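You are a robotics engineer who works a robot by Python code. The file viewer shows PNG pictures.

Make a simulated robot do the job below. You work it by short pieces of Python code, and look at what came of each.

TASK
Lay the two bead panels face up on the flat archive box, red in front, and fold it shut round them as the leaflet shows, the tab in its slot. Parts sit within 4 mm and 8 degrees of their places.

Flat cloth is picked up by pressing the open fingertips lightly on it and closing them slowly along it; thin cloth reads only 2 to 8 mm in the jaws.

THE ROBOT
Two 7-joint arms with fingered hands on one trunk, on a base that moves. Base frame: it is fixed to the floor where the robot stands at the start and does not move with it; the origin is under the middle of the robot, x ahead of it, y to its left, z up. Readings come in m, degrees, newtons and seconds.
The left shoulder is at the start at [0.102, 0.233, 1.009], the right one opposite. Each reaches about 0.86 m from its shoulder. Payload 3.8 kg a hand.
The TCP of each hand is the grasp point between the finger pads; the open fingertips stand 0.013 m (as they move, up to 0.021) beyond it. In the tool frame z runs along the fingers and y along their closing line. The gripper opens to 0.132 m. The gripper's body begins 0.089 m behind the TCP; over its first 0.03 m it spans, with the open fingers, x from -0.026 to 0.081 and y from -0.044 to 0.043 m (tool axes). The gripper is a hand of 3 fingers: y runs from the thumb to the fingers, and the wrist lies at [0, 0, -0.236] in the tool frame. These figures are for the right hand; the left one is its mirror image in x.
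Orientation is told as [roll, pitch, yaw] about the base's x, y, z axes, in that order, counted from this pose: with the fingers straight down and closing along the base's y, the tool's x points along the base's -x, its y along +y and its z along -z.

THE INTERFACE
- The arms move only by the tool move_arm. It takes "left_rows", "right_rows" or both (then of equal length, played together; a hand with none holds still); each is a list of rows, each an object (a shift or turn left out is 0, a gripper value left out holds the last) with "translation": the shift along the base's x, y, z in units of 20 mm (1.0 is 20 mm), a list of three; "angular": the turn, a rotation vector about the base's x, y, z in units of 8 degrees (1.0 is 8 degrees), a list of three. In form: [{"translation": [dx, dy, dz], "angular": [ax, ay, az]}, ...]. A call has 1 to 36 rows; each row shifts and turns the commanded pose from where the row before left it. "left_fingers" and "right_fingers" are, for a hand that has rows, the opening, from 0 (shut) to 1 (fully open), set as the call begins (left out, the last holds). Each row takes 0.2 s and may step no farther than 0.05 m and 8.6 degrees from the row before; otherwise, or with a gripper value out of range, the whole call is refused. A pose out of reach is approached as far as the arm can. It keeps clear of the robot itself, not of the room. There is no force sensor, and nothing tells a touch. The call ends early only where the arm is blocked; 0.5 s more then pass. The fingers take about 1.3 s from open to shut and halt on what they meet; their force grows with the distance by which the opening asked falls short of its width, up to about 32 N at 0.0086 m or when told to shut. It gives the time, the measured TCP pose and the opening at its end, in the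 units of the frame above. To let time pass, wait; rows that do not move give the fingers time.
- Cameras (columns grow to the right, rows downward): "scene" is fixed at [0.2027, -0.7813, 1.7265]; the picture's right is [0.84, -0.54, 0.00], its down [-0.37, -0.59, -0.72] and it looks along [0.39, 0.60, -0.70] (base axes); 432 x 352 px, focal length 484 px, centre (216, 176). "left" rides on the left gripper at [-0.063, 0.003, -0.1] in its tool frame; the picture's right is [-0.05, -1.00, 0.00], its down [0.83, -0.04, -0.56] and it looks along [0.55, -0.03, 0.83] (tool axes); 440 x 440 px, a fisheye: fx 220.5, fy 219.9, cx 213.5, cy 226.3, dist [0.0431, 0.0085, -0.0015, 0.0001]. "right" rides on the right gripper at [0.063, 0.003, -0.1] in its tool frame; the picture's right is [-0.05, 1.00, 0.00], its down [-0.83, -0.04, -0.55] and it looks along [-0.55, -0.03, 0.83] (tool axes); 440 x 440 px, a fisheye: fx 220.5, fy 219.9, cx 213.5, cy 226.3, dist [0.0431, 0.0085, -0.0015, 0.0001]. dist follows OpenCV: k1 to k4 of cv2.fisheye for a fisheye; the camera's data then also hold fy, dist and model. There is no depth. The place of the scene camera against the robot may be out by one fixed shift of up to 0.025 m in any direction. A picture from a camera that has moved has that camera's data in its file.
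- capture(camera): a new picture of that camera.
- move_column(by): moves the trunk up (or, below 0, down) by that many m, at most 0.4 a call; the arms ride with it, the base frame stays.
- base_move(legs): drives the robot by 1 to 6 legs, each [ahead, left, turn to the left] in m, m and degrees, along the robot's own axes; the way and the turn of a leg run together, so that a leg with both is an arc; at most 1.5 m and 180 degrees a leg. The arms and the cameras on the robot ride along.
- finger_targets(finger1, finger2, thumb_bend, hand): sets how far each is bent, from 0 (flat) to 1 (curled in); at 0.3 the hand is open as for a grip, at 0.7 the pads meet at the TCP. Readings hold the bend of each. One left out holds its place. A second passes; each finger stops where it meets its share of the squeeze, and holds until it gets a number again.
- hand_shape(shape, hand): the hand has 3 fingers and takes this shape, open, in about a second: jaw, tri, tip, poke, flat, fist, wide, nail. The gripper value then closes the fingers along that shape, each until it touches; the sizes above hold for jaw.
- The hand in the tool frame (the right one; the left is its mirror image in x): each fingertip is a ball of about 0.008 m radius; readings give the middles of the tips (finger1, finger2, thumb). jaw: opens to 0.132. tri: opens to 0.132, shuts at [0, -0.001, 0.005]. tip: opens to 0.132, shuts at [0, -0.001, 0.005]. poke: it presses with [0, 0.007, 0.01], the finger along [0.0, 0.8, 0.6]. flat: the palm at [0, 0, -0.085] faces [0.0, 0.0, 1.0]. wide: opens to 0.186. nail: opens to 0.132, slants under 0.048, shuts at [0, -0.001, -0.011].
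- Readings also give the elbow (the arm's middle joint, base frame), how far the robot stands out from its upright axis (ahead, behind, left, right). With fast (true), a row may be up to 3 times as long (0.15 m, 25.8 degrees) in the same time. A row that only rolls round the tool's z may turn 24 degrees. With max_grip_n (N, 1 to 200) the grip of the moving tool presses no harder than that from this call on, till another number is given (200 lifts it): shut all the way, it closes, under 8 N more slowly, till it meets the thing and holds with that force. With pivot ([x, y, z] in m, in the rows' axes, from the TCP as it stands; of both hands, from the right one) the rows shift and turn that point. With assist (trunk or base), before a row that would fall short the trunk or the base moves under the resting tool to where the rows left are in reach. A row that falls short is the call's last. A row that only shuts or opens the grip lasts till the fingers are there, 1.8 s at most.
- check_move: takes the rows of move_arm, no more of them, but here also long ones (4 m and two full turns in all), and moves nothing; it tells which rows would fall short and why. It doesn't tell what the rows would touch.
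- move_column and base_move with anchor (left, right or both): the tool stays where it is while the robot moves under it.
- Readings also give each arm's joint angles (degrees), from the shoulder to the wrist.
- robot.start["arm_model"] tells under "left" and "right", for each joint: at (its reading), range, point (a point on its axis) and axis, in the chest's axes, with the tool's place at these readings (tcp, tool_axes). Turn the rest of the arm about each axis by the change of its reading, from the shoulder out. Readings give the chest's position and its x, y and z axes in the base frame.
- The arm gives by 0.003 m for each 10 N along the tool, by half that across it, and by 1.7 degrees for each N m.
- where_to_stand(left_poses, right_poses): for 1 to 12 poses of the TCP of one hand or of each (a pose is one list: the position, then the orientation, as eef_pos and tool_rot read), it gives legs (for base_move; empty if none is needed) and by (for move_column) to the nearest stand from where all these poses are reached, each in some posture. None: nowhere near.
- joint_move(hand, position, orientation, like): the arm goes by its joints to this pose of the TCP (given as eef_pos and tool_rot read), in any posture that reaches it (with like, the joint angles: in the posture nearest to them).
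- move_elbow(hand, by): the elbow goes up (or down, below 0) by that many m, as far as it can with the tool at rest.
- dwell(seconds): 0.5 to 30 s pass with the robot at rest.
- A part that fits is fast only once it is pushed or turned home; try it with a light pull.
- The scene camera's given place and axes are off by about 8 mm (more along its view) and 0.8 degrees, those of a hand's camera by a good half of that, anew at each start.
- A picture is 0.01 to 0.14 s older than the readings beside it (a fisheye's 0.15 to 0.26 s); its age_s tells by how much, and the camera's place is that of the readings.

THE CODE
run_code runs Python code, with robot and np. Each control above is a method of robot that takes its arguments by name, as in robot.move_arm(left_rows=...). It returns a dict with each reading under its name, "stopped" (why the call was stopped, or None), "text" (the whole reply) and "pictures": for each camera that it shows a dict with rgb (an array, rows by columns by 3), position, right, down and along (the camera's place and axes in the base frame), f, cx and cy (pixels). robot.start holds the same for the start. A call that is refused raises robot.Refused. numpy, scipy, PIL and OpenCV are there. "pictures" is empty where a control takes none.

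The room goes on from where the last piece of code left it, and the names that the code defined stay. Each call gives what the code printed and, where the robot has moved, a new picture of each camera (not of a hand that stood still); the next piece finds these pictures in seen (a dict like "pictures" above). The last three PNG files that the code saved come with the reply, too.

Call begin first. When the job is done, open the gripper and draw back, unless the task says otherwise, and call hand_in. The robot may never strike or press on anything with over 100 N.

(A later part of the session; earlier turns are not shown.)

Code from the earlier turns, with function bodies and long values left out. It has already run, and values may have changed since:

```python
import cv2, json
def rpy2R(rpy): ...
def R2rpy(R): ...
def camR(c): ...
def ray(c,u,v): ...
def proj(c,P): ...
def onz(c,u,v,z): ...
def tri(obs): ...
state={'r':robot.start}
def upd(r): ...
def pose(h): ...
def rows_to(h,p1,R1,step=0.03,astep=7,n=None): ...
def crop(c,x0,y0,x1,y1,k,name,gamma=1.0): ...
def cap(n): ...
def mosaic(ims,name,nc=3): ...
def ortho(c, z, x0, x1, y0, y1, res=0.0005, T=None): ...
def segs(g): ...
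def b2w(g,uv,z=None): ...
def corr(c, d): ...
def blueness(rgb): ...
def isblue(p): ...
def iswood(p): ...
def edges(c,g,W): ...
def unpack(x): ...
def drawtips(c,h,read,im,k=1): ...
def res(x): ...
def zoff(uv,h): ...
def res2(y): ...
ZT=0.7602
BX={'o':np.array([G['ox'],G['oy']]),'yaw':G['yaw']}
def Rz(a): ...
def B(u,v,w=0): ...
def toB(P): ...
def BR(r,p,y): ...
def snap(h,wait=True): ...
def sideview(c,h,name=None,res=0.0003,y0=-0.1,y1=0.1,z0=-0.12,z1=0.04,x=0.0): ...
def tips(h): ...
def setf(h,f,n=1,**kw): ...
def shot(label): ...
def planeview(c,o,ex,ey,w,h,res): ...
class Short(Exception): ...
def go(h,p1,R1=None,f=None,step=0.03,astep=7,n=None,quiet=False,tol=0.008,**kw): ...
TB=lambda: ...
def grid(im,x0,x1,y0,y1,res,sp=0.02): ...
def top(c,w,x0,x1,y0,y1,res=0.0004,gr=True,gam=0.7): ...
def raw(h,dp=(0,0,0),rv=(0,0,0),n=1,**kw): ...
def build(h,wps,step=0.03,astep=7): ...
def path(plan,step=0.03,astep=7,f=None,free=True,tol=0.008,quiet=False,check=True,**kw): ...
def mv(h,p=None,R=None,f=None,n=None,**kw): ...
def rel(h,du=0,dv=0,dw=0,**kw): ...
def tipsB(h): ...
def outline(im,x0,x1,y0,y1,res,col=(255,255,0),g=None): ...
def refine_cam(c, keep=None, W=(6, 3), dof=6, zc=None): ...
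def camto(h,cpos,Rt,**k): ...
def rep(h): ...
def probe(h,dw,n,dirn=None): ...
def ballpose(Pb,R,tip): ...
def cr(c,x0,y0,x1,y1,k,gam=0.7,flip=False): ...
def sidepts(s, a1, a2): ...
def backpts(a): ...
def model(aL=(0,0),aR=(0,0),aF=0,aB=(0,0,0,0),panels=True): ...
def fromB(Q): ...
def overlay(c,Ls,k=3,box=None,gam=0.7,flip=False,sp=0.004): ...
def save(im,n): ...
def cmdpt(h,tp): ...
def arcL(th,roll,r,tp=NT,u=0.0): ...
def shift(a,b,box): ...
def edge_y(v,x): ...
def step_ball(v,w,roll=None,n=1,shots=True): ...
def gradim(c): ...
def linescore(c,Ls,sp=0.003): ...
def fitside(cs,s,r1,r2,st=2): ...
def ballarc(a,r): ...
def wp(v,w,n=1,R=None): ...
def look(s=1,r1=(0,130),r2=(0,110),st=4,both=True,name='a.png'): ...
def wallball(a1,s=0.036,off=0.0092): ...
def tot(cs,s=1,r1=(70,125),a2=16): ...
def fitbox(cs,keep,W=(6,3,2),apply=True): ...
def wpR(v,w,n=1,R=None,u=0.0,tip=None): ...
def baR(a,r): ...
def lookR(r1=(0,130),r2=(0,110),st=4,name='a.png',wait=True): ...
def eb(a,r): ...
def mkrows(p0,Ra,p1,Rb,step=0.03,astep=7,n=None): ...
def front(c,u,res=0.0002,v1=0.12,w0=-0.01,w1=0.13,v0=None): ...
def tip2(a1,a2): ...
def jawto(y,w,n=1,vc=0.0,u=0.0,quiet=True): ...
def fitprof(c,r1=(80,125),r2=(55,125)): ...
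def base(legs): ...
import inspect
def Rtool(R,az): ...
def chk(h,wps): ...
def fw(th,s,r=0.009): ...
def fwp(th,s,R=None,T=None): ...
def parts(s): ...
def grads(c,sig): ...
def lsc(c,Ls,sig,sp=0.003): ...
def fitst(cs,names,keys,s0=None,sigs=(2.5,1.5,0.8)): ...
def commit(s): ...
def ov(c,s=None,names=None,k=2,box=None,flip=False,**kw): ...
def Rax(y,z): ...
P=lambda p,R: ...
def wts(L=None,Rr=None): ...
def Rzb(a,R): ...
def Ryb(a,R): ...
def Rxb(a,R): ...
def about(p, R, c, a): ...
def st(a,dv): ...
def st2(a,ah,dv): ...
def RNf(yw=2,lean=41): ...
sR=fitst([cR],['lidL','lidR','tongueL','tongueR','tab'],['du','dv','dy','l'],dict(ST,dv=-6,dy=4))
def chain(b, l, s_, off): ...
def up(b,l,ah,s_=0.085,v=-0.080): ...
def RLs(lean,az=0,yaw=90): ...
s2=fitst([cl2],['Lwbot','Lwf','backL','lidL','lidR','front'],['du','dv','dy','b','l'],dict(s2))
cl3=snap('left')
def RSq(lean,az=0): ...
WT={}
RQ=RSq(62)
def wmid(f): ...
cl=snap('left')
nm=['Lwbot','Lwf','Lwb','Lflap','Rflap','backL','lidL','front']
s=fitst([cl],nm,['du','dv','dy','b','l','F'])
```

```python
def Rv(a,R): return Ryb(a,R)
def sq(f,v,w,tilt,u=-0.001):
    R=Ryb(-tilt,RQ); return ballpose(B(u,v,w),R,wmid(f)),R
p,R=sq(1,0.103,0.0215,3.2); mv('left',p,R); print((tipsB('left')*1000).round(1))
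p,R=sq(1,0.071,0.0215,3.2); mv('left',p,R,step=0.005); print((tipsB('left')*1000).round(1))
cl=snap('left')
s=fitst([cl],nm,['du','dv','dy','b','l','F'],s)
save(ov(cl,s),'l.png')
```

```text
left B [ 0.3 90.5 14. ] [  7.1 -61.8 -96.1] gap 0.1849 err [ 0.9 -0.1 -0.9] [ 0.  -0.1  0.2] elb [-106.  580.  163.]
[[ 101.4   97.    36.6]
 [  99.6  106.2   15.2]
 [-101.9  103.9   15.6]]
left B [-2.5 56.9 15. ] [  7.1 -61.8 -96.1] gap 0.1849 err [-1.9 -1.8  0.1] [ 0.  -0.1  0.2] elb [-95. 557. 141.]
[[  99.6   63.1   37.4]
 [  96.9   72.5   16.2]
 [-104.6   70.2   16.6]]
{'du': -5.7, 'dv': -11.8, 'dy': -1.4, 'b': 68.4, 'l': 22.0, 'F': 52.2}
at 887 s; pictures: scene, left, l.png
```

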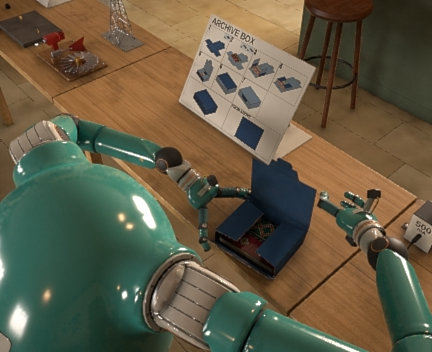

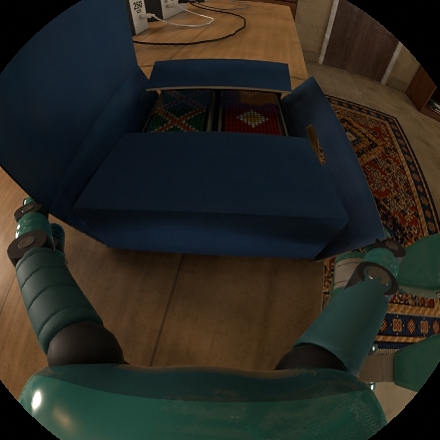

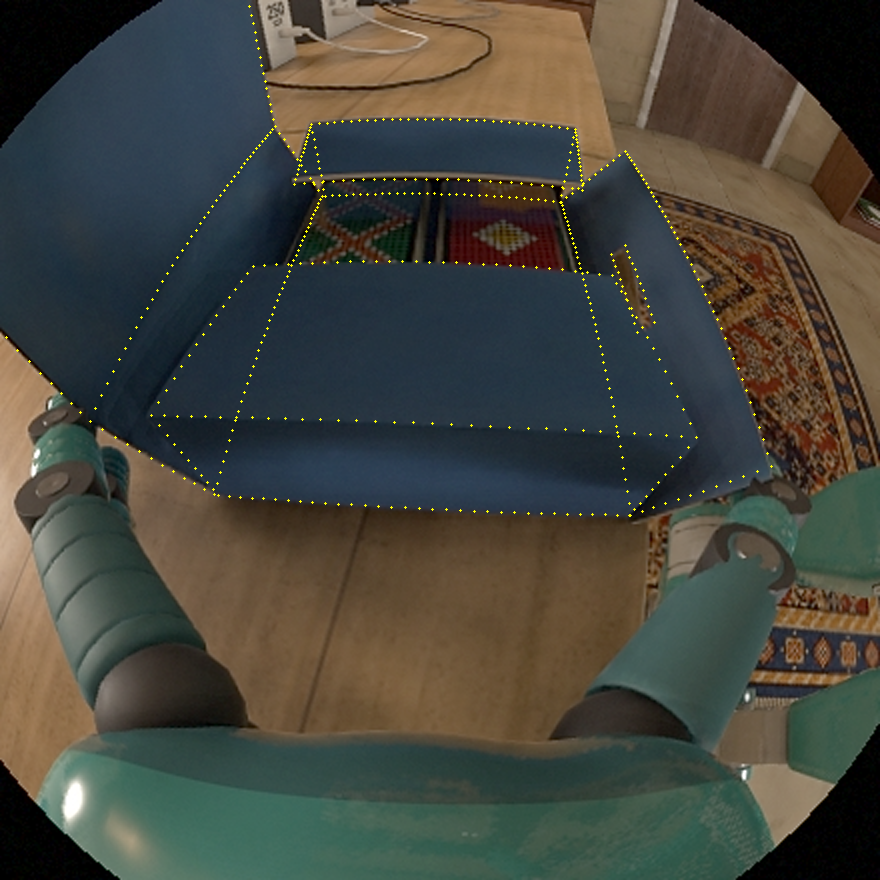

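```python
for f,w,tl_ in ((0.95,0.0225,2.7),(0.9,0.024,2.1),(0.85,0.025,1.5),(0.8,0.026,1.0)):
    p,R=sq(f,0.069,w,tl_,u=-0.002)
    path({'left':[(p,R,2)]},f={'left':f},free=False,max_grip_n=12)
print((tipsB('left')*1000).round(1))
cl=snap('left')
s=fitst([cl],nm,['du','dv','dy','b','l','F'],dict(s,b=82,F=78))
save(ov(cl,s),'l.png')
```

```text
left B [-1.4 60.4 15.9] [  5.7 -61.8 -94.9] gap 0.1623 err [ 0.4  0.8 -1.6] [0.1 0.  0.1] elb [-94. 556. 141.]
left B [-1.5 62.5 20.2] [  5.  -62.2 -94.3] gap 0.1667 err [ 0.4 -0.1 -0.4] [-0.3 -0.2  0.1] elb [-95. 555. 147.]
left B [-2.5 66.3 22.6] [  3.4 -62.1 -93. ] gap 0.1615 err [-0.6  0.6 -0.6] [-0.1 -0.1 -0. ] elb [-95. 559. 150.]
left B [-2.  69.8 23.9] [  2.  -62.  -91.7] gap 0.1478 err [ 0.  1. -2.] [-0.   0.1  0.1] elb [-94. 561. 155.]
[[ 78.9  64.6  36. ]
 [ 75.   74.4  13.6]
 [-83.1  70.2  23.5]]
{'du': -3.1, 'dv': -19.0, 'dy': -2.3, 'b': 88.8, 'l': 23.3, 'F': 69.4}
at 892 s; pictures: scene, left, l.png
```

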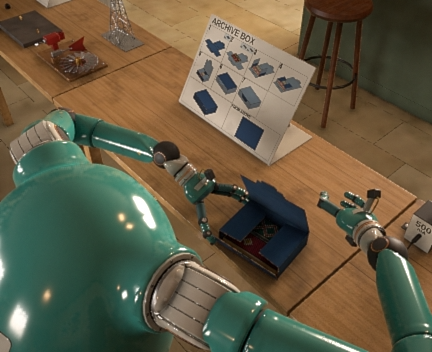

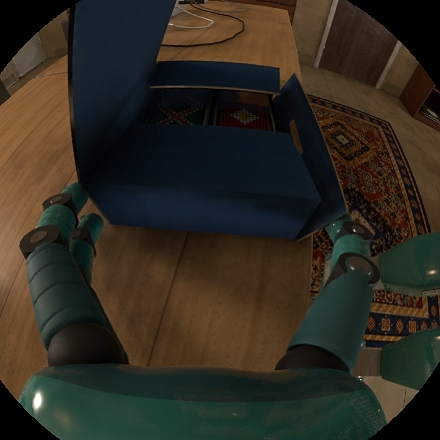

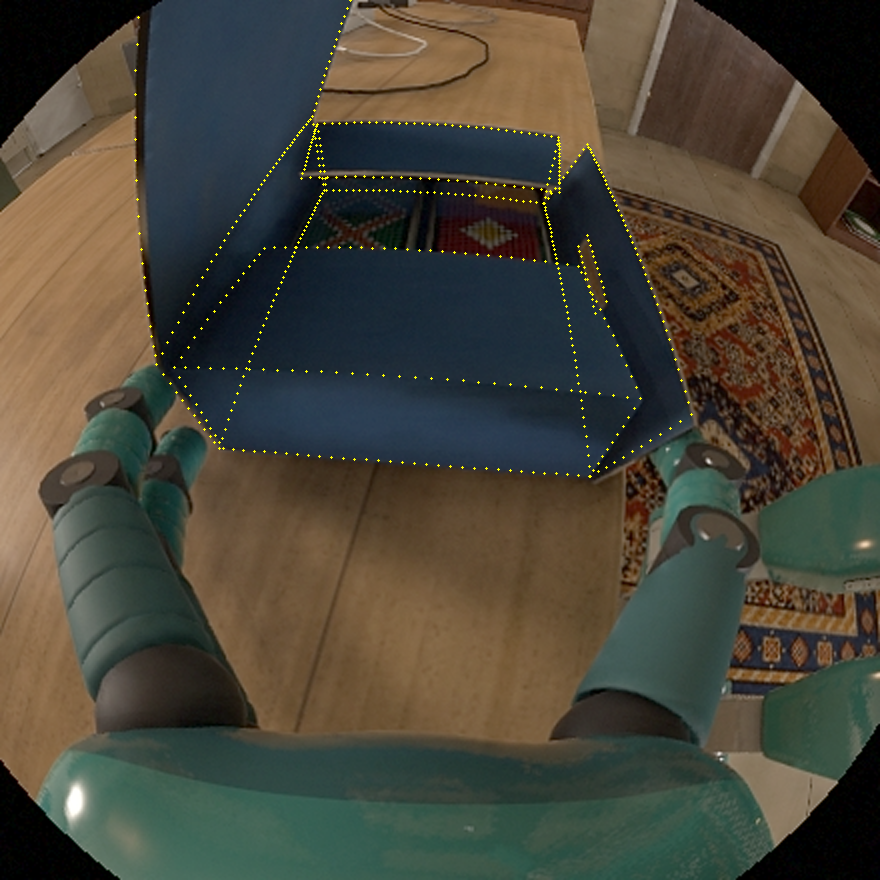

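```python
rel('left',du=0.015,dv=-0.002,n=6,free=False)
print((tipsB('left')*1000).round(1))
cl=snap('left'); cR=snap('right',wait=False)
s=fitst([cl],nm,['du','dv','dy','b','l','F'],dict(s,du=s['du']+12,dv=s['dv']-2,dy=s['dy']-4))
mosaic([ov(cl,s),ov(cR,s)],'r.png',2)
```

```text
left B [14.8 67.6 25.2] [  2.1 -62.  -91.8] gap 0.1255 err [ 1.8  0.9 -0.7] [-0.  0.  0.] elb [-85. 557. 158.]
[[ 90.8  59.5  35.6]
 [ 91.8  72.2  15. ]
 [-64.1  68.4  24.3]]
{'du': 15.2, 'dv': -27.9, 'dy': -6.4, 'b': 94.4, 'l': 40.4, 'F': 61.6}
at 895 s; pictures: scene, left, r.png
```

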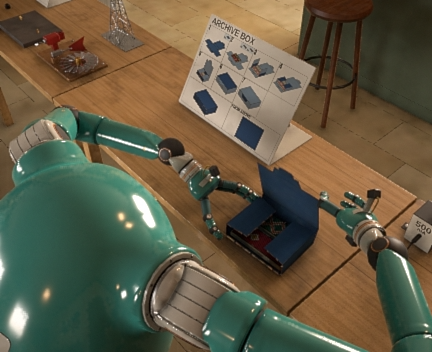

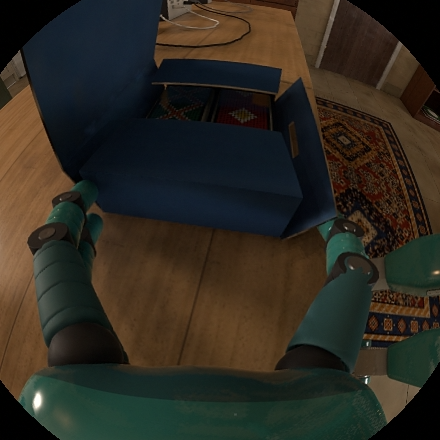

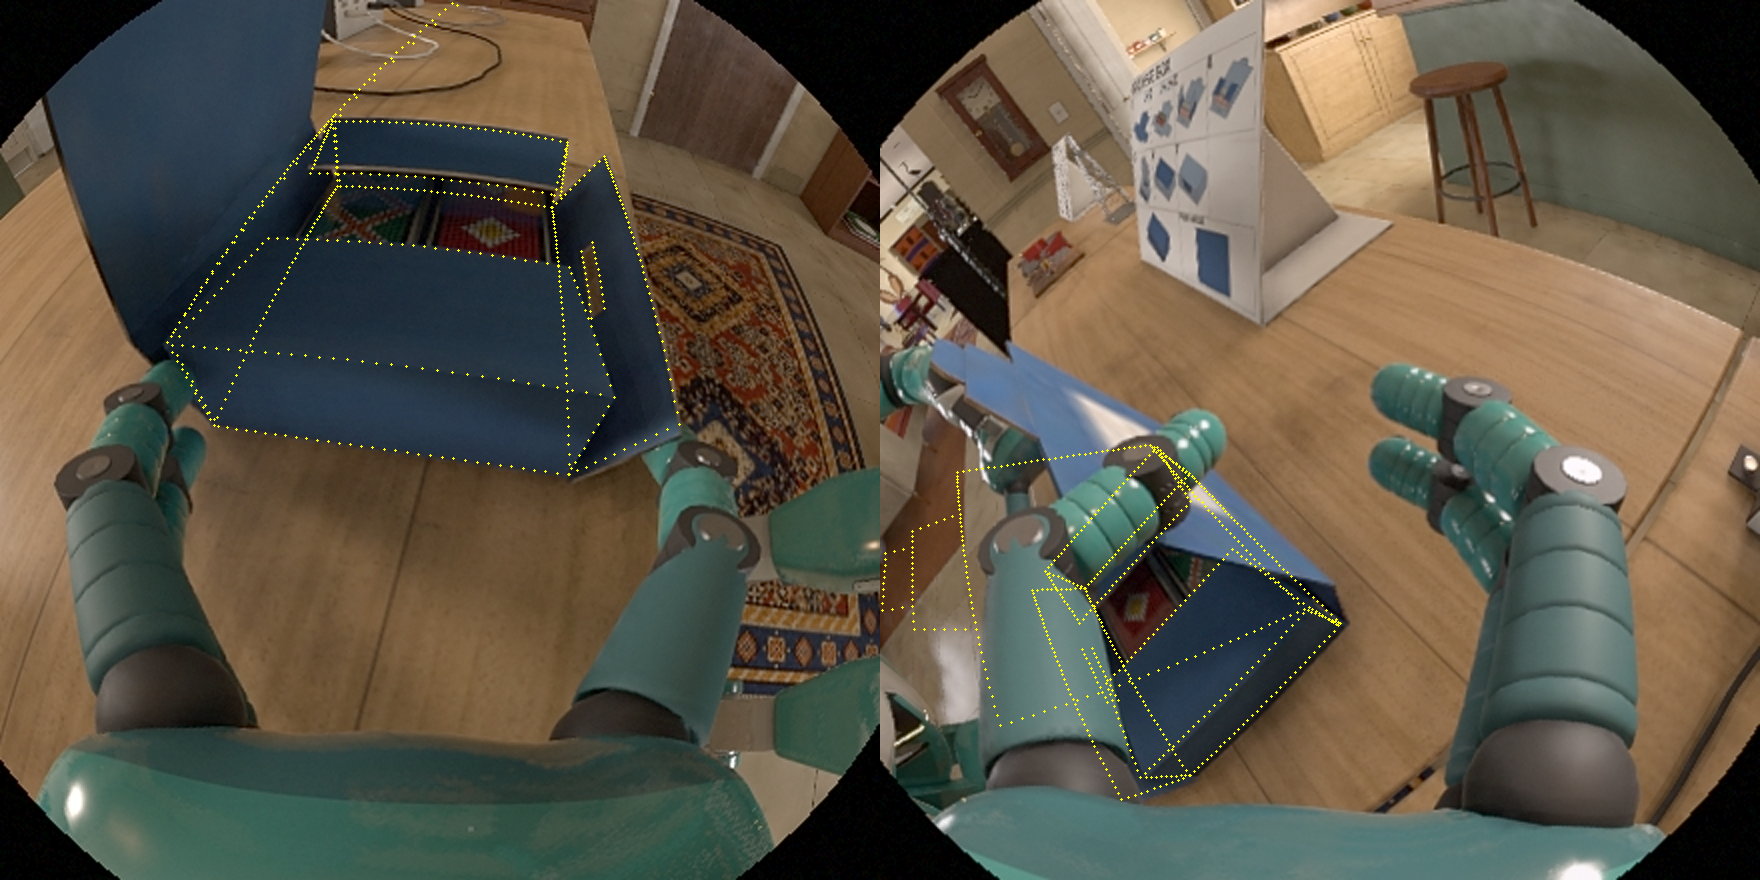

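```python
rel('left',dv=0.012,du=-0.003,n=3,free=False)
rel('left',dv=0.025,n=3,free=False)
setf('left',1.0,n=3,max_grip_n=200)
rel('left',dw=0.02,n=2)
cl=snap('left'); cR=snap('right',wait=False)
s=fitst([cl],nm,['du','dv','dy','b','l','F'],dict(s,b=62,l=23,F=50))
mosaic([ov(cl,s),ov(cR,s)],'r.png',2)
```

```text
left B [10.1 78.9 24.6] [  2.  -62.  -91.7] gap 0.136 err [ 0.1  0.1 -1.3] [-0.   0.1  0.1] elb [-92. 568. 165.]
left B [ 10.4 103.4  27.2] [  2.1 -62.  -91.8] gap 0.1494 err [ 0.4 -0.4  1.3] [-0.  0.  0.] elb [-106.  586.  180.]
left B [ 12.  101.8  45.9] [  2.1 -61.9 -91.7] gap 0.1859 err [ 2.  -1.9  0. ] [0.1 0.  0.1] elb [-100.  587.  189.]
{'du': 19.5, 'dv': -27.7, 'dy': -6.6, 'b': 77.2, 'l': 27.4, 'F': 52.7}
at 902 s; pictures: scene, left, r.png
```

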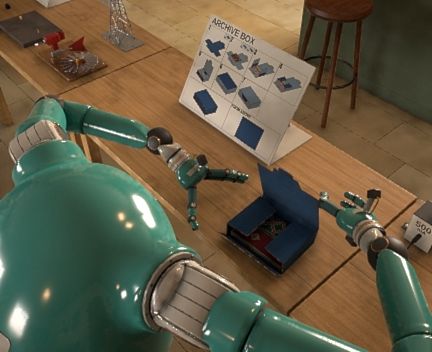

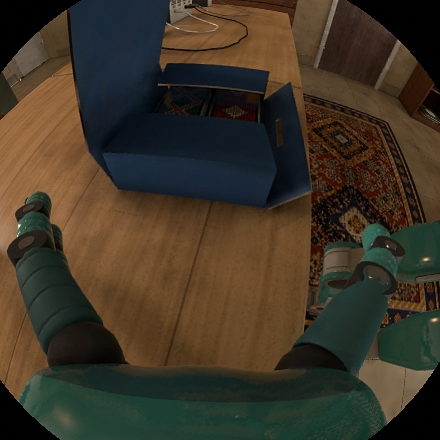

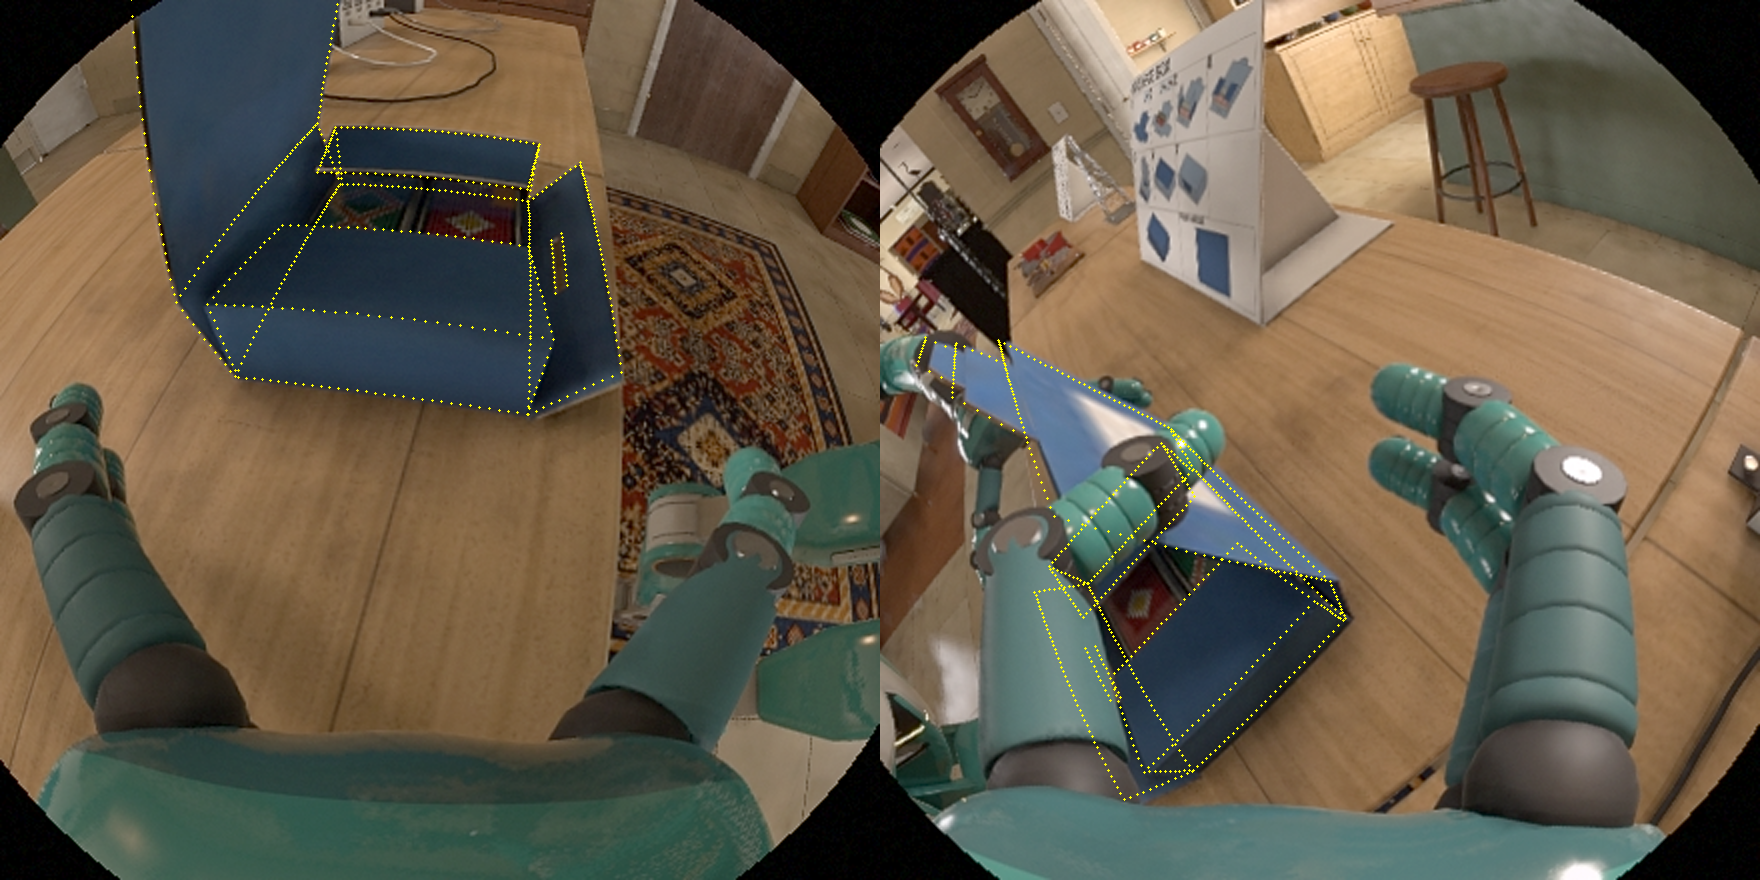

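```python
commit(s); print(BX); RQ=RSq(64)
p,R=sq(1,0.115,0.03,3.2,u=-0.009); mv('left',p,R)
p,R=sq(1,0.103,0.0205,3.0,u=-0.009); mv('left',p,R,step=0.005); print((tipsB('left')*1000).round(1))
cl=snap('left'); s=fitst([cl],nm,['du','dv','dy','b','l','F'])
p,R=sq(1,0.066+s['dv']/1000,0.0205,3.0,u=-0.009+s['du']/1000); mv('left',p,R,step=0.005); print((tipsB('left')*1000).round(1))
cl=snap('left')
s=fitst([cl],nm,['du','dv','dy','b','l','F'],s)
save(ov(cl,s),'l.png')
```

```text
{'o': array([ 0.7106, -0.2242]), 'yaw': np.float64(13.663725586183464)}
left B [ -8.4 102.6  22.7] [  7.5 -63.9 -97.1] gap 0.1859 err [ 0.3  0.1 -1.2] [-0.1 -0.1 -0.3] elb [-175.  563.  151.]
left B [-9.  90.9 14.3] [  6.5 -64.1 -95.7] gap 0.1859 err [-0.4  0.5 -0.1] [-0.2  0.2  0.2] elb [-172.  558.  147.]
[[  91.5   96.9   35. ]
 [  93.7  106.5   13.5]
 [-111.2  105.2   16.5]]
{'du': 0.2, 'dv': 0.2, 'dy': 0.3, 'b': 76.0, 'l': 28.4, 'F': 52.7}
left B [-9.6 54.8 14.4] [  7.3 -63.8 -96.9] gap 0.1856 err [-1.1  1.2  0. ] [ 0.  -0.2 -0.3] elb [-152.  532.  136.]
[[  91.4   60.6   36.3]
 [  93.3   69.5   14.4]
 [-111.6   69.9   16. ]]
{'du': -8.1, 'dv': -11.3, 'dy': -3.4, 'b': 101.0, 'l': 47.8, 'F': 52.9}
at 907 s; pictures: scene, left, l.png
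```

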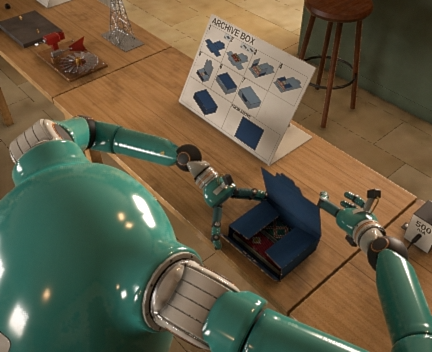

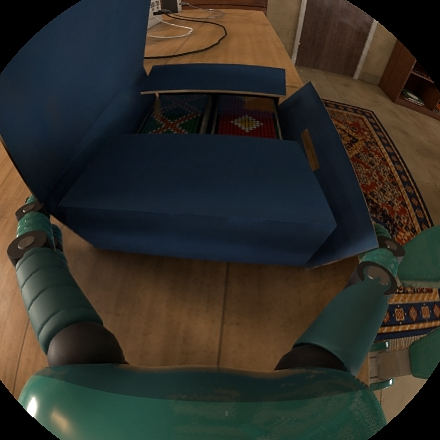

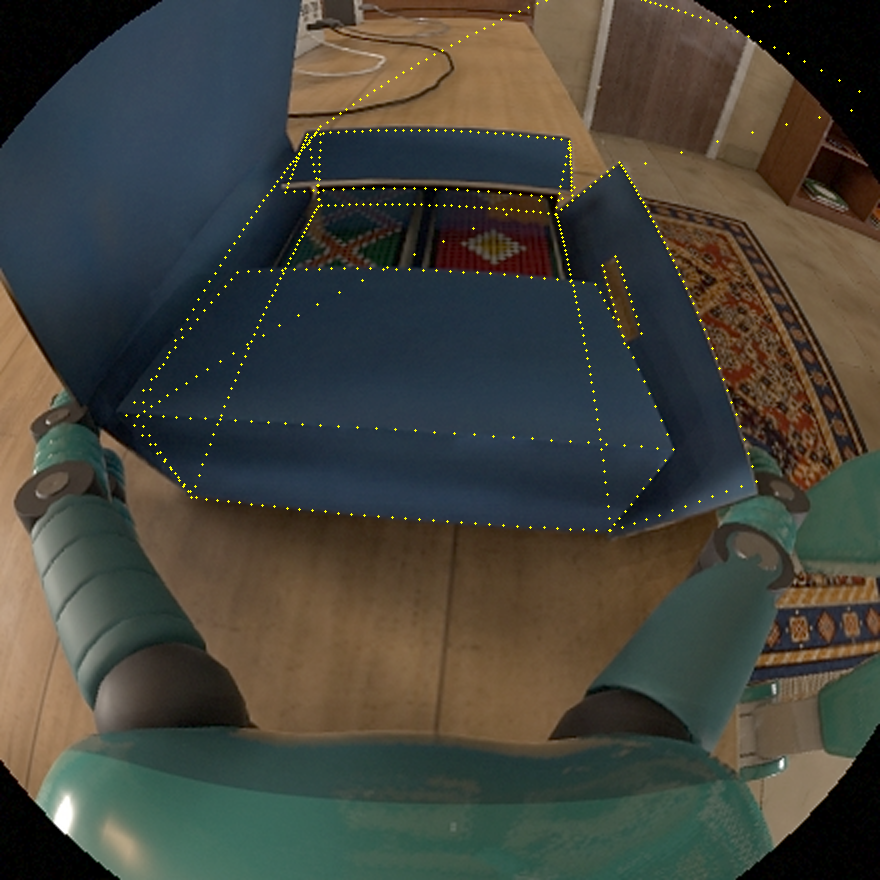

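```python
rel('left',dv=0.02,n=6,free=False)
rel('left',dv=0.03,dw=0.02,n=4)
cl=snap('left')
s=fitst([cl],nm,['du','dv','dy','b','l','F'],dict(s,b=76,l=28,dv=-8))
save(ov(cl,s),'l.png')
```

```text
left B [-9.4 74.3 14.1] [  7.2 -63.8 -96.8] gap 0.1859 err [-0.5  0.3 -0.3] [ 0.  -0.1 -0.2] elb [-161.  546.  139.]
left B [ -9.  104.3  34.5] [  7.3 -63.8 -96.7] gap 0.1859 err [-0.1  0.2  0.1] [ 0.  -0.1  0. ] elb [-173.  570.  162.]
{'du': -6.8, 'dv': -11.8, 'dy': -3.6, 'b': 76.1, 'l': 30.8, 'F': 52.9}
at 910 s; pictures: scene, left, l.png
```

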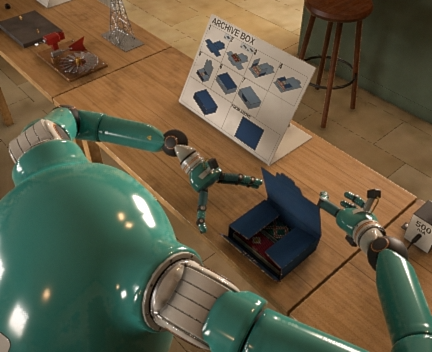

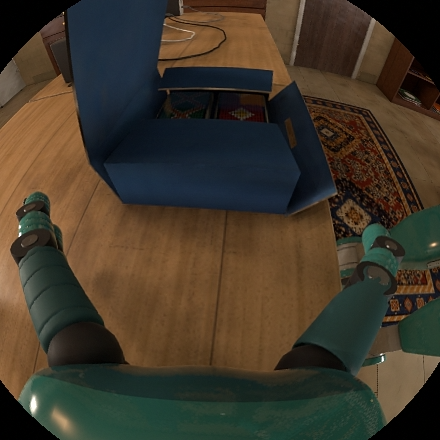

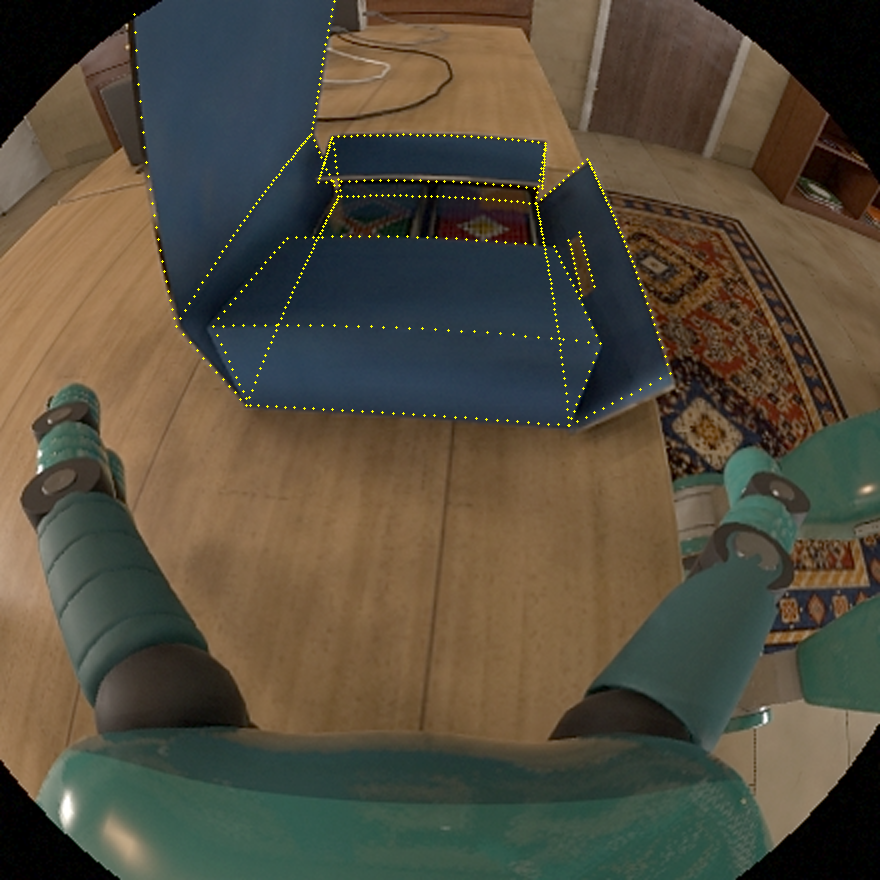

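```python
commit(s); print(BX, toB([state['r']['robot x, y, heading'][0],state['r']['robot x, y, heading'][1],ZT]))
mv('left',B(-0.01,0.17,0.10),RSq(45))
upd(robot.hand_shape(shape='jaw',hand='left')); setf('left',0.3,n=2)
mv('left',B(0.0,0.19,0.13),Rxb(-10,BR(0,0,-30)))
mv('left',B(0.10,0.18,0.12),BR(0,0,0))
rep('right')
rel('right',dv=-0.05,dw=0.01)
print(chk('right',[(B(0.0,-0.19,0.15),Rxb(20,BR(0,-10,-120))),(B(-0.10,-0.16,0.13),BR(0,-20,-50)),(B(-0.13,-0.02,0.08),BR(0,-30,0)),(B(-0.12,0,0.02),BR(0,-40,0)),(B(-0.08,0,0.03),BR(0,-40,0))])[:400])
```

```text
{'o': array([ 0.7067, -0.2373]), 'yaw': np.float64(10.084154086367779)} [-0.4334  0.087   0.    ]
left B [ -9.9 170.7  98. ] [ -0.3 -45.2 -89.6] gap 0.1859 err [ 0.1  0.7 -2. ] [-0.2  0.2  0.2] elb [-175.  588.  253.]
left B [ -1.3 189.5 131.2] [ -8.8  -4.7 -29.6] gap 0.0395 err [-1.3 -0.5  1.2] [0.  0.3 0. ] elb [-83. 511. 318.]
left B [100.4 180.4 121.8] [0.2 0.1 0.2] gap 0.0395 err [0.4 0.4 1.8] [0.2 0.1 0.2] elb [-47. 438. 325.]
right B [109.  -84.6 151. ] [ -44.7   61.8 -170.3] gap 0.0404 err [-0.5 -0.2 -0.4] [-0.1  0.1 -0.2] elb [-243. -455.  285.]
right B [ 106.9 -134.5  161. ] [ -44.8   61.9 -170.4] gap 0.0404 err [-2.5 -0.1 -0.4] [-0.1  0.1 -0.2] elb [-270. -465.  276.]
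right hand would fall short: row 18, 19, 20, 21, 22, 23, 24, 25, 26, 27, 28 (row 18: joint 4, 6 at its end (1 is at the shoulder); short by 0.01 m and 6.0 degrees; the last pose is in reach with the trunk moved by 0.05 m; with assist the robot looks for a place from which the rows are in reach)
right fingertips at the last pose, as now bent (base frame): [[0.618, -0.225, 0.779], [0.636, -0.222, 0.
at 919 s; pictures: scene, right, left
```

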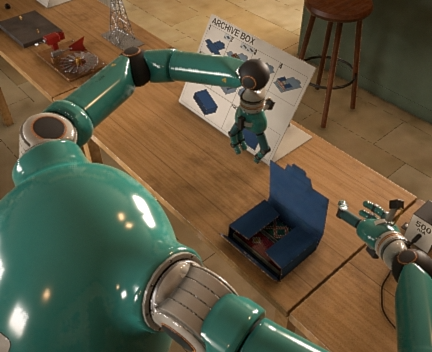

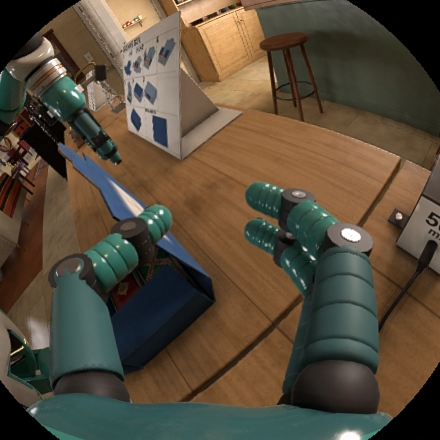

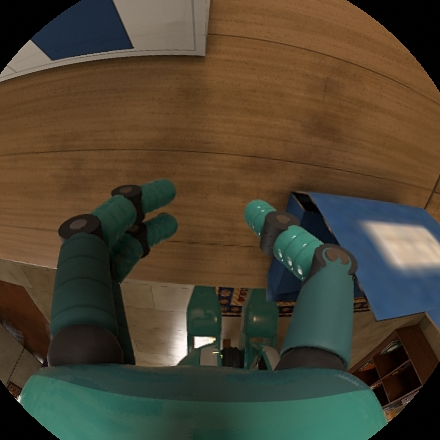

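```python
mv('left',B(0.135,0.17,0.13),BR(0,0,0))
mv('left',B(0.165,0.07,0.13),BR(0,0,0))
mv('right',B(0.04,-0.17,0.16),Rxb(25,BR(0,-10,-130)))
base([[-0.04,-0.07,0]])
print(chk('left',[(B(0.11,0,0.1),BR(0,0,0)),(B(0.095,0,0.035),BR(0,3,0)),(B(0.08,0,0.035),BR(0,3,0))])[:300])
for pit in (-30,-40):
    print(chk('right',[(B(-0.08,-0.18,0.13),BR(0,-15,-60)),(B(-0.12,-0.04,0.09),BR(0,-25,0)),(B(-0.115,0,0.02),BR(0,pit,0)),(B(-0.08,0,0.03),BR(0,pit,0))])[:330])
```

```text
left B [134.2 170.3 131.6] [0.2 0.1 0.1] gap 0.0395 err [-0.8  0.3  1.6] [0.2 0.1 0.1] elb [-33. 410. 329.]
left B [165.4  69.4 128. ] [-0.1  0.   0.2] gap 0.0401 err [ 0.4 -0.6 -2. ] [-0.1 -0.   0.2] elb [-24. 301. 333.]
right B [  42.3 -168.3  158.5] [ -16.2    9.4 -130.2] gap 0.0404 err [ 2.3  1.7 -1.5] [ 0.2  0.1 -0.2] elb [-165. -416.  328.]
left B [125.3  -0.1 128.3] [-0.2 -0.1  0.2] gap 0.0401 err [0. 0. 0.] [0. 0. 0.] elb [-63. 230. 333.]
right B [   1.5 -238.4  160. ] [ -16.2    9.4 -130.1] gap 0.0404 err [0. 0. 0.] [0. 0. 0.] elb [-206. -488.  329.]
[0.2384, -0.3042, 10.2]
every row is in reach
left fingertips at the last pose, as now bent (base frame): [[0.792, -0.193, 0.79], [0.769, -0.198, 0.791], [0.791, -0.251, 0.791]]
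every row is in reach
right fingertips at the last pose, as now bent (base frame): [[0.617, -0.225, 0.779], [0.637, -0.222, 0.791], [0.637, -0.28, 0.786]]
right hand would fall short: row 20 (row 20: the arm would meet the robot's body; short by 0.022 m and 4.0 degrees; another posture of the arm reaches the last pose; with assist the robot looks for a place from which the rows are in reach)
right fingertips at the last pose, as now bent (base frame): [[0.619, -0.225, 0.778], [0.6
at 925 s; pictures: scene, right, left
```

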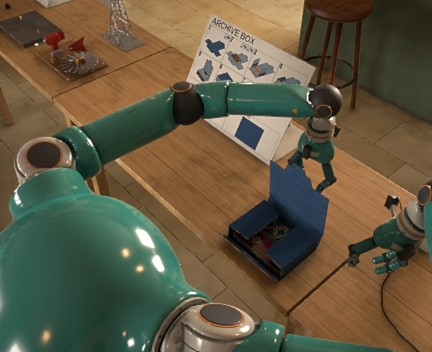

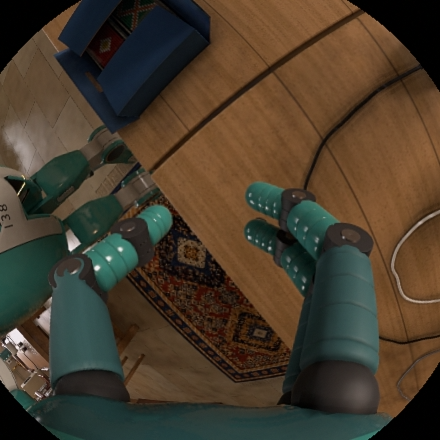

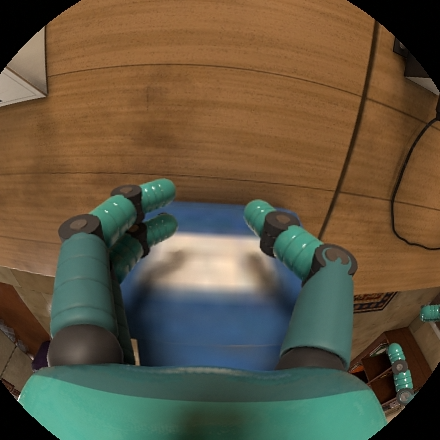

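```python
setf('left',0.88,n=3)
RB=Rzb(-5.1,BR(0,4,0)); TB_=np.array([0.006,0,0.0046])
mv('left',ballpose(B(0.105,0,0.10),RB,TB_),RB)
mv('left',ballpose(B(0.098,0,0.032),RB,TB_),RB,step=0.015)
print((tipsB('left')*1000).round(1))
setf('right',0.85,n=3)
RF=Rtool(BR(0,-33,0),-5.3); TF=np.array([-0.0061,0,0.0046])
mv('right',B(-0.08,-0.20,0.13),BR(0,-15,-60))
mv('right',B(-0.125,-0.06,0.09),BR(0,-25,0))
mv('right',ballpose(B(-0.118,0,0.045),RF,TF),RF)
print((tipsB('right')*1000).round(1))
cl=snap('left'); cR=snap('right',wait=False)
sL=fitst([cl],['bcrease','backL','backR','lidL','lidR'],['du','dv','dy','b','l'])
sR=fitst([cR],['front','fbot','slot','lidL','lidR','tongueL','tongueR','tab'],['du','dv','dy','F','b','l'])
mosaic([ov(cl,sL),ov(cR,sR)],'r.png',2)
```

```text
left B [112.   -0.6 104.1] [ 0.   4.1 -4.9] gap 0.1157 err [ 0.8 -0.  -0.1] [0.  0.1 0.2] elb [-64. 225. 320.]
left B [104.7  -0.6  36.6] [ 0.   4.1 -4.8] gap 0.1157 err [ 0.5 -0.   0.4] [0.  0.1 0.3] elb [-66. 231. 282.]
[[121.7  63.9  30.1]
 [ 98.1  66.8  31.4]
 [ 98.6 -67.8  32.5]]
right B [ -79.1 -202.   130.3] [  0.1 -15.  -59.8] gap 0.1102 err [ 0.9 -2.   0.3] [ 0.  -0.1  0.2] elb [-156. -444.  346.]
Traceback (most recent call last):
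  File "code137", line 9, in <module>
    mv('right',B(-0.125,-0.06,0.09),BR(0,-25,0))
    ~~^^^^^^^^^^^^^^^^^^^^^^^^^^^^^^^^^^^^^^^^^^
  File "code27", line 39, in mv
    return path({h:[(p,R,n)]},f=None if f is None else {h:f},**kw)
  File "code27", line 23, in path
    if 'every row is in reach' not in t: raise Short(t)
                                         ^^^^^^^^^^^^^^
Short: right hand would fall short: row 5, 6, 7, 8, 9 (row 5: joint 4, 6 at its end (1 is at the shoulder); short by 0.009 m and 3.0 degrees; the last pose is in reach with the trunk moved by 0.05 m; with assist the robot looks for a place from which the rows are in reach)
right fingertips at the last pose, as now bent (base frame): [[0.575, -0.257, 0.84], [0.596, -0.253, 0.85], [0.608, -0.383, 0.845]]
at 933 s; pictures: scene, right, left
```

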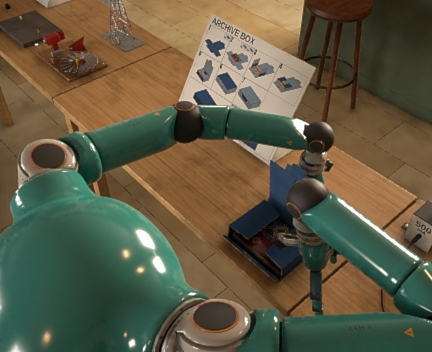

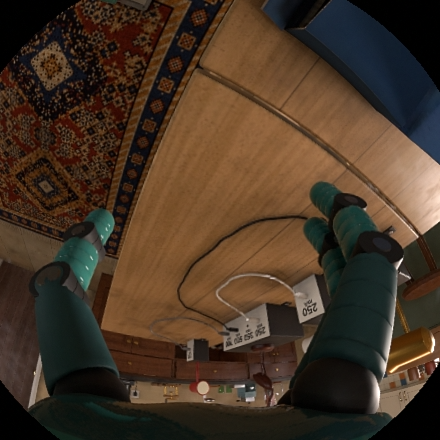

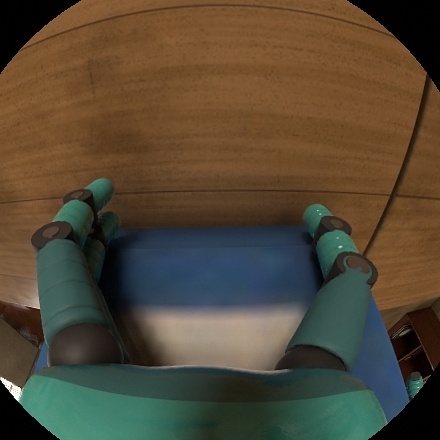

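```python
pf=ballpose(B(-0.115,0,0.03),RF,TF)
for wp in ([(B(-0.10,-0.19,0.07),BR(0,-15,-35)),(B(-0.115,-0.12,0.05),BR(0,-20,0)),(B(-0.117,-0.03,0.04),BR(0,-25,0)),(pf,RF)],
           [(B(-0.11,-0.19,0.06),BR(0,-5,-30)),(B(-0.115,-0.14,0.05),BR(0,-10,0)),(B(-0.117,-0.0,0.04),BR(0,-15,0)),(pf,RF)]):
    print(chk('right',wp)[:300])
```

```text
right hand would fall short: row 5, 6, 7, 8, 9 (row 5: joint 4, 6 at its end (1 is at the shoulder); short by 0.008 m and 4.0 degrees; another posture of the arm reaches the last pose; with assist the robot looks for a place from which the rows are in reach)
right fingertips at the last pose, as now
every row is in reach
right fingertips at the last pose, as now bent (base frame): [[0.564, -0.2, 0.776], [0.583, -0.194, 0.789], [0.606, -0.323, 0.79]]
at 933 s; pictures: scene
```

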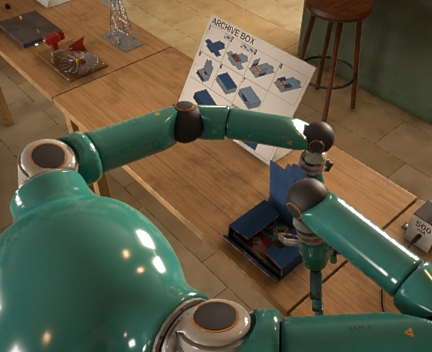

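```python
mv('right',B(-0.11,-0.19,0.06),BR(0,-5,-30))
mv('right',B(-0.122,-0.15,0.055),BR(0,-8,0))
mv('right',B(-0.124,0.0,0.045),BR(0,-14,0))
mv('right',ballpose(B(-0.113,0,0.028),RF,TF),RF)
print((tipsB('right')*1000).round(1))
cl=snap('left'); cR=snap('right',wait=False)
sL=fitst([cl],['bcrease','backL','backR','lidL','lidR'],['du','dv','dy'])
sR=fitst([cR],['front','fbot','slot'],['du','dv','dy','F'])
mosaic([ov(cl,sL),ov(cR,sR)],'r.png',2)
```

```text
right B [-108.6 -191.6   58.3] [ -0.2  -5.2 -29.9] gap 0.1102 err [ 1.4 -1.6 -1.7] [-0.3 -0.1  0.1] elb [-187. -474.  310.]
right B [-122.  -150.1   55.1] [ 0.1 -7.8 -0.1] gap 0.1102 err [ 0.  -0.1  0.1] [ 0.1  0.2 -0.1] elb [-174. -442.  219.]
right B [-123.9   -0.6   43.1] [  0.1 -14.1  -0.3] gap 0.1102 err [ 0.1 -0.6 -1.9] [ 0.1 -0.1 -0.3] elb [ -75. -280.  264.]
right B [-119.3    0.3   28.1] [ -3.4 -33.    6.3] gap 0.1102 err [ 1.3  0.9 -0.4] [ 0.  -0.2  0. ] elb [ -66. -228.  294.]
[[-131.3   62.4   14.6]
 [-111.2   65.8   27.4]
 [-111.2  -65.8   28.3]]
{'du': 1.5, 'dv': -1.6, 'dy': -0.2}
{'du': -4.0, 'dv': 2.8, 'dy': 0.6, 'F': 49.3}
at 940 s; pictures: scene, right, r.png
```

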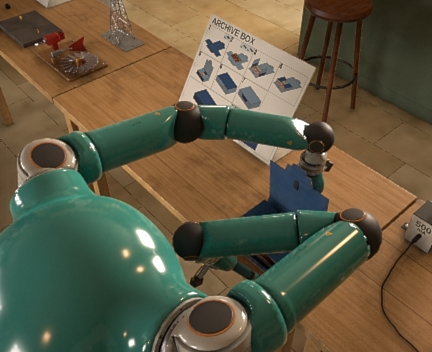

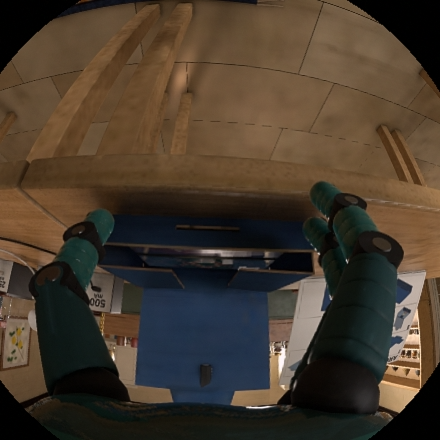

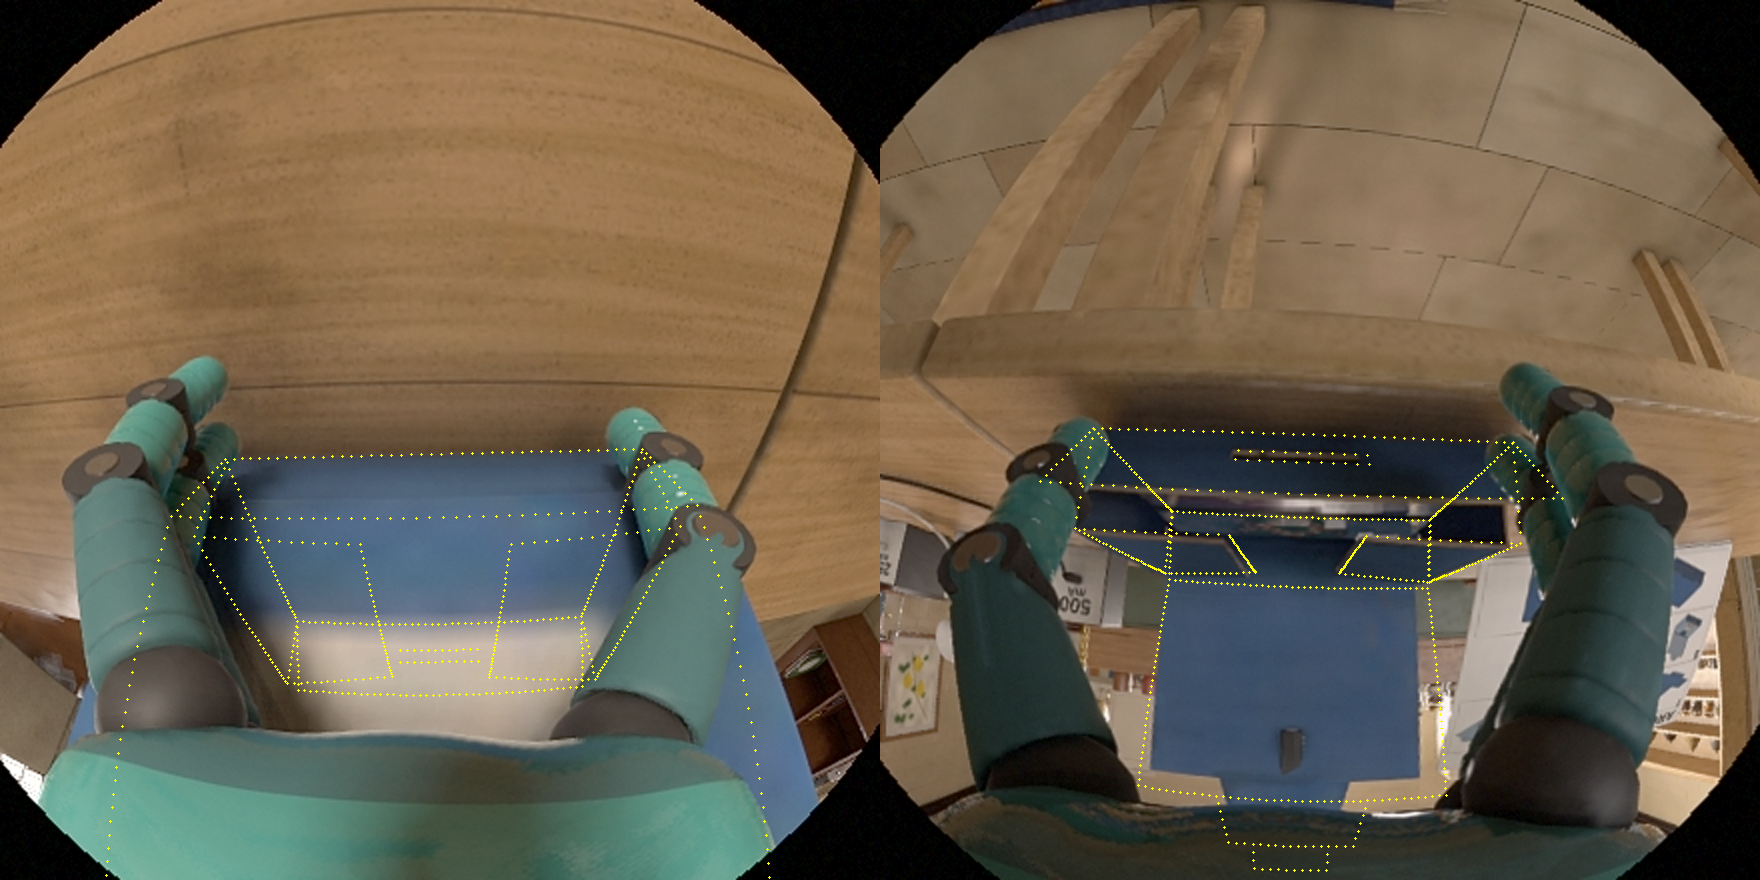

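```python
sR2=fitst([cR],['front','fbot','slot','lidL','lidR','tongueL','tongueR'],['du','dv','dy','F','b','l'],dict(sR,b=68,l=25))
sL2=fitst([cl],['bcrease','backL','backR','lidL','lidR','lcrease'],['du','dv','dy','b','l'],dict(sL,b=68,l=25))
S=cap('scene')
mosaic([cr(cR,130,290,290,420,4,flip=True),cv2.resize(cr(S,240,120,360,240,4),(640,520))],'r.png',2)
mosaic([ov(cl,sL2),ov(cR,sR2)],'l.png',2)
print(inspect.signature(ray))
for px in ((205,374),):
    d=ray(cR,px); o=np.array(cR['position']); print(toB(o),[ (toB(o+d*t)*1000).round(0) for t in (0.2,0.22,0.24,0.26,0.28,0.3)] if np.shape(d)==(3,) else d)
```

```text
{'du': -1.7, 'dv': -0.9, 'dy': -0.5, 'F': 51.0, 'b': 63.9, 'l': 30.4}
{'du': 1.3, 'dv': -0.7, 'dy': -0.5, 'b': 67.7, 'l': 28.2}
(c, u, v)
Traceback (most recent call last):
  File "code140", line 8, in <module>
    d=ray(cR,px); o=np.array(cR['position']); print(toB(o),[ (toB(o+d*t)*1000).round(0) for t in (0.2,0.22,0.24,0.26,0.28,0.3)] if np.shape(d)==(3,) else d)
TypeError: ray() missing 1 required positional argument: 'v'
at 940 s; pictures: r.png, l.png
```

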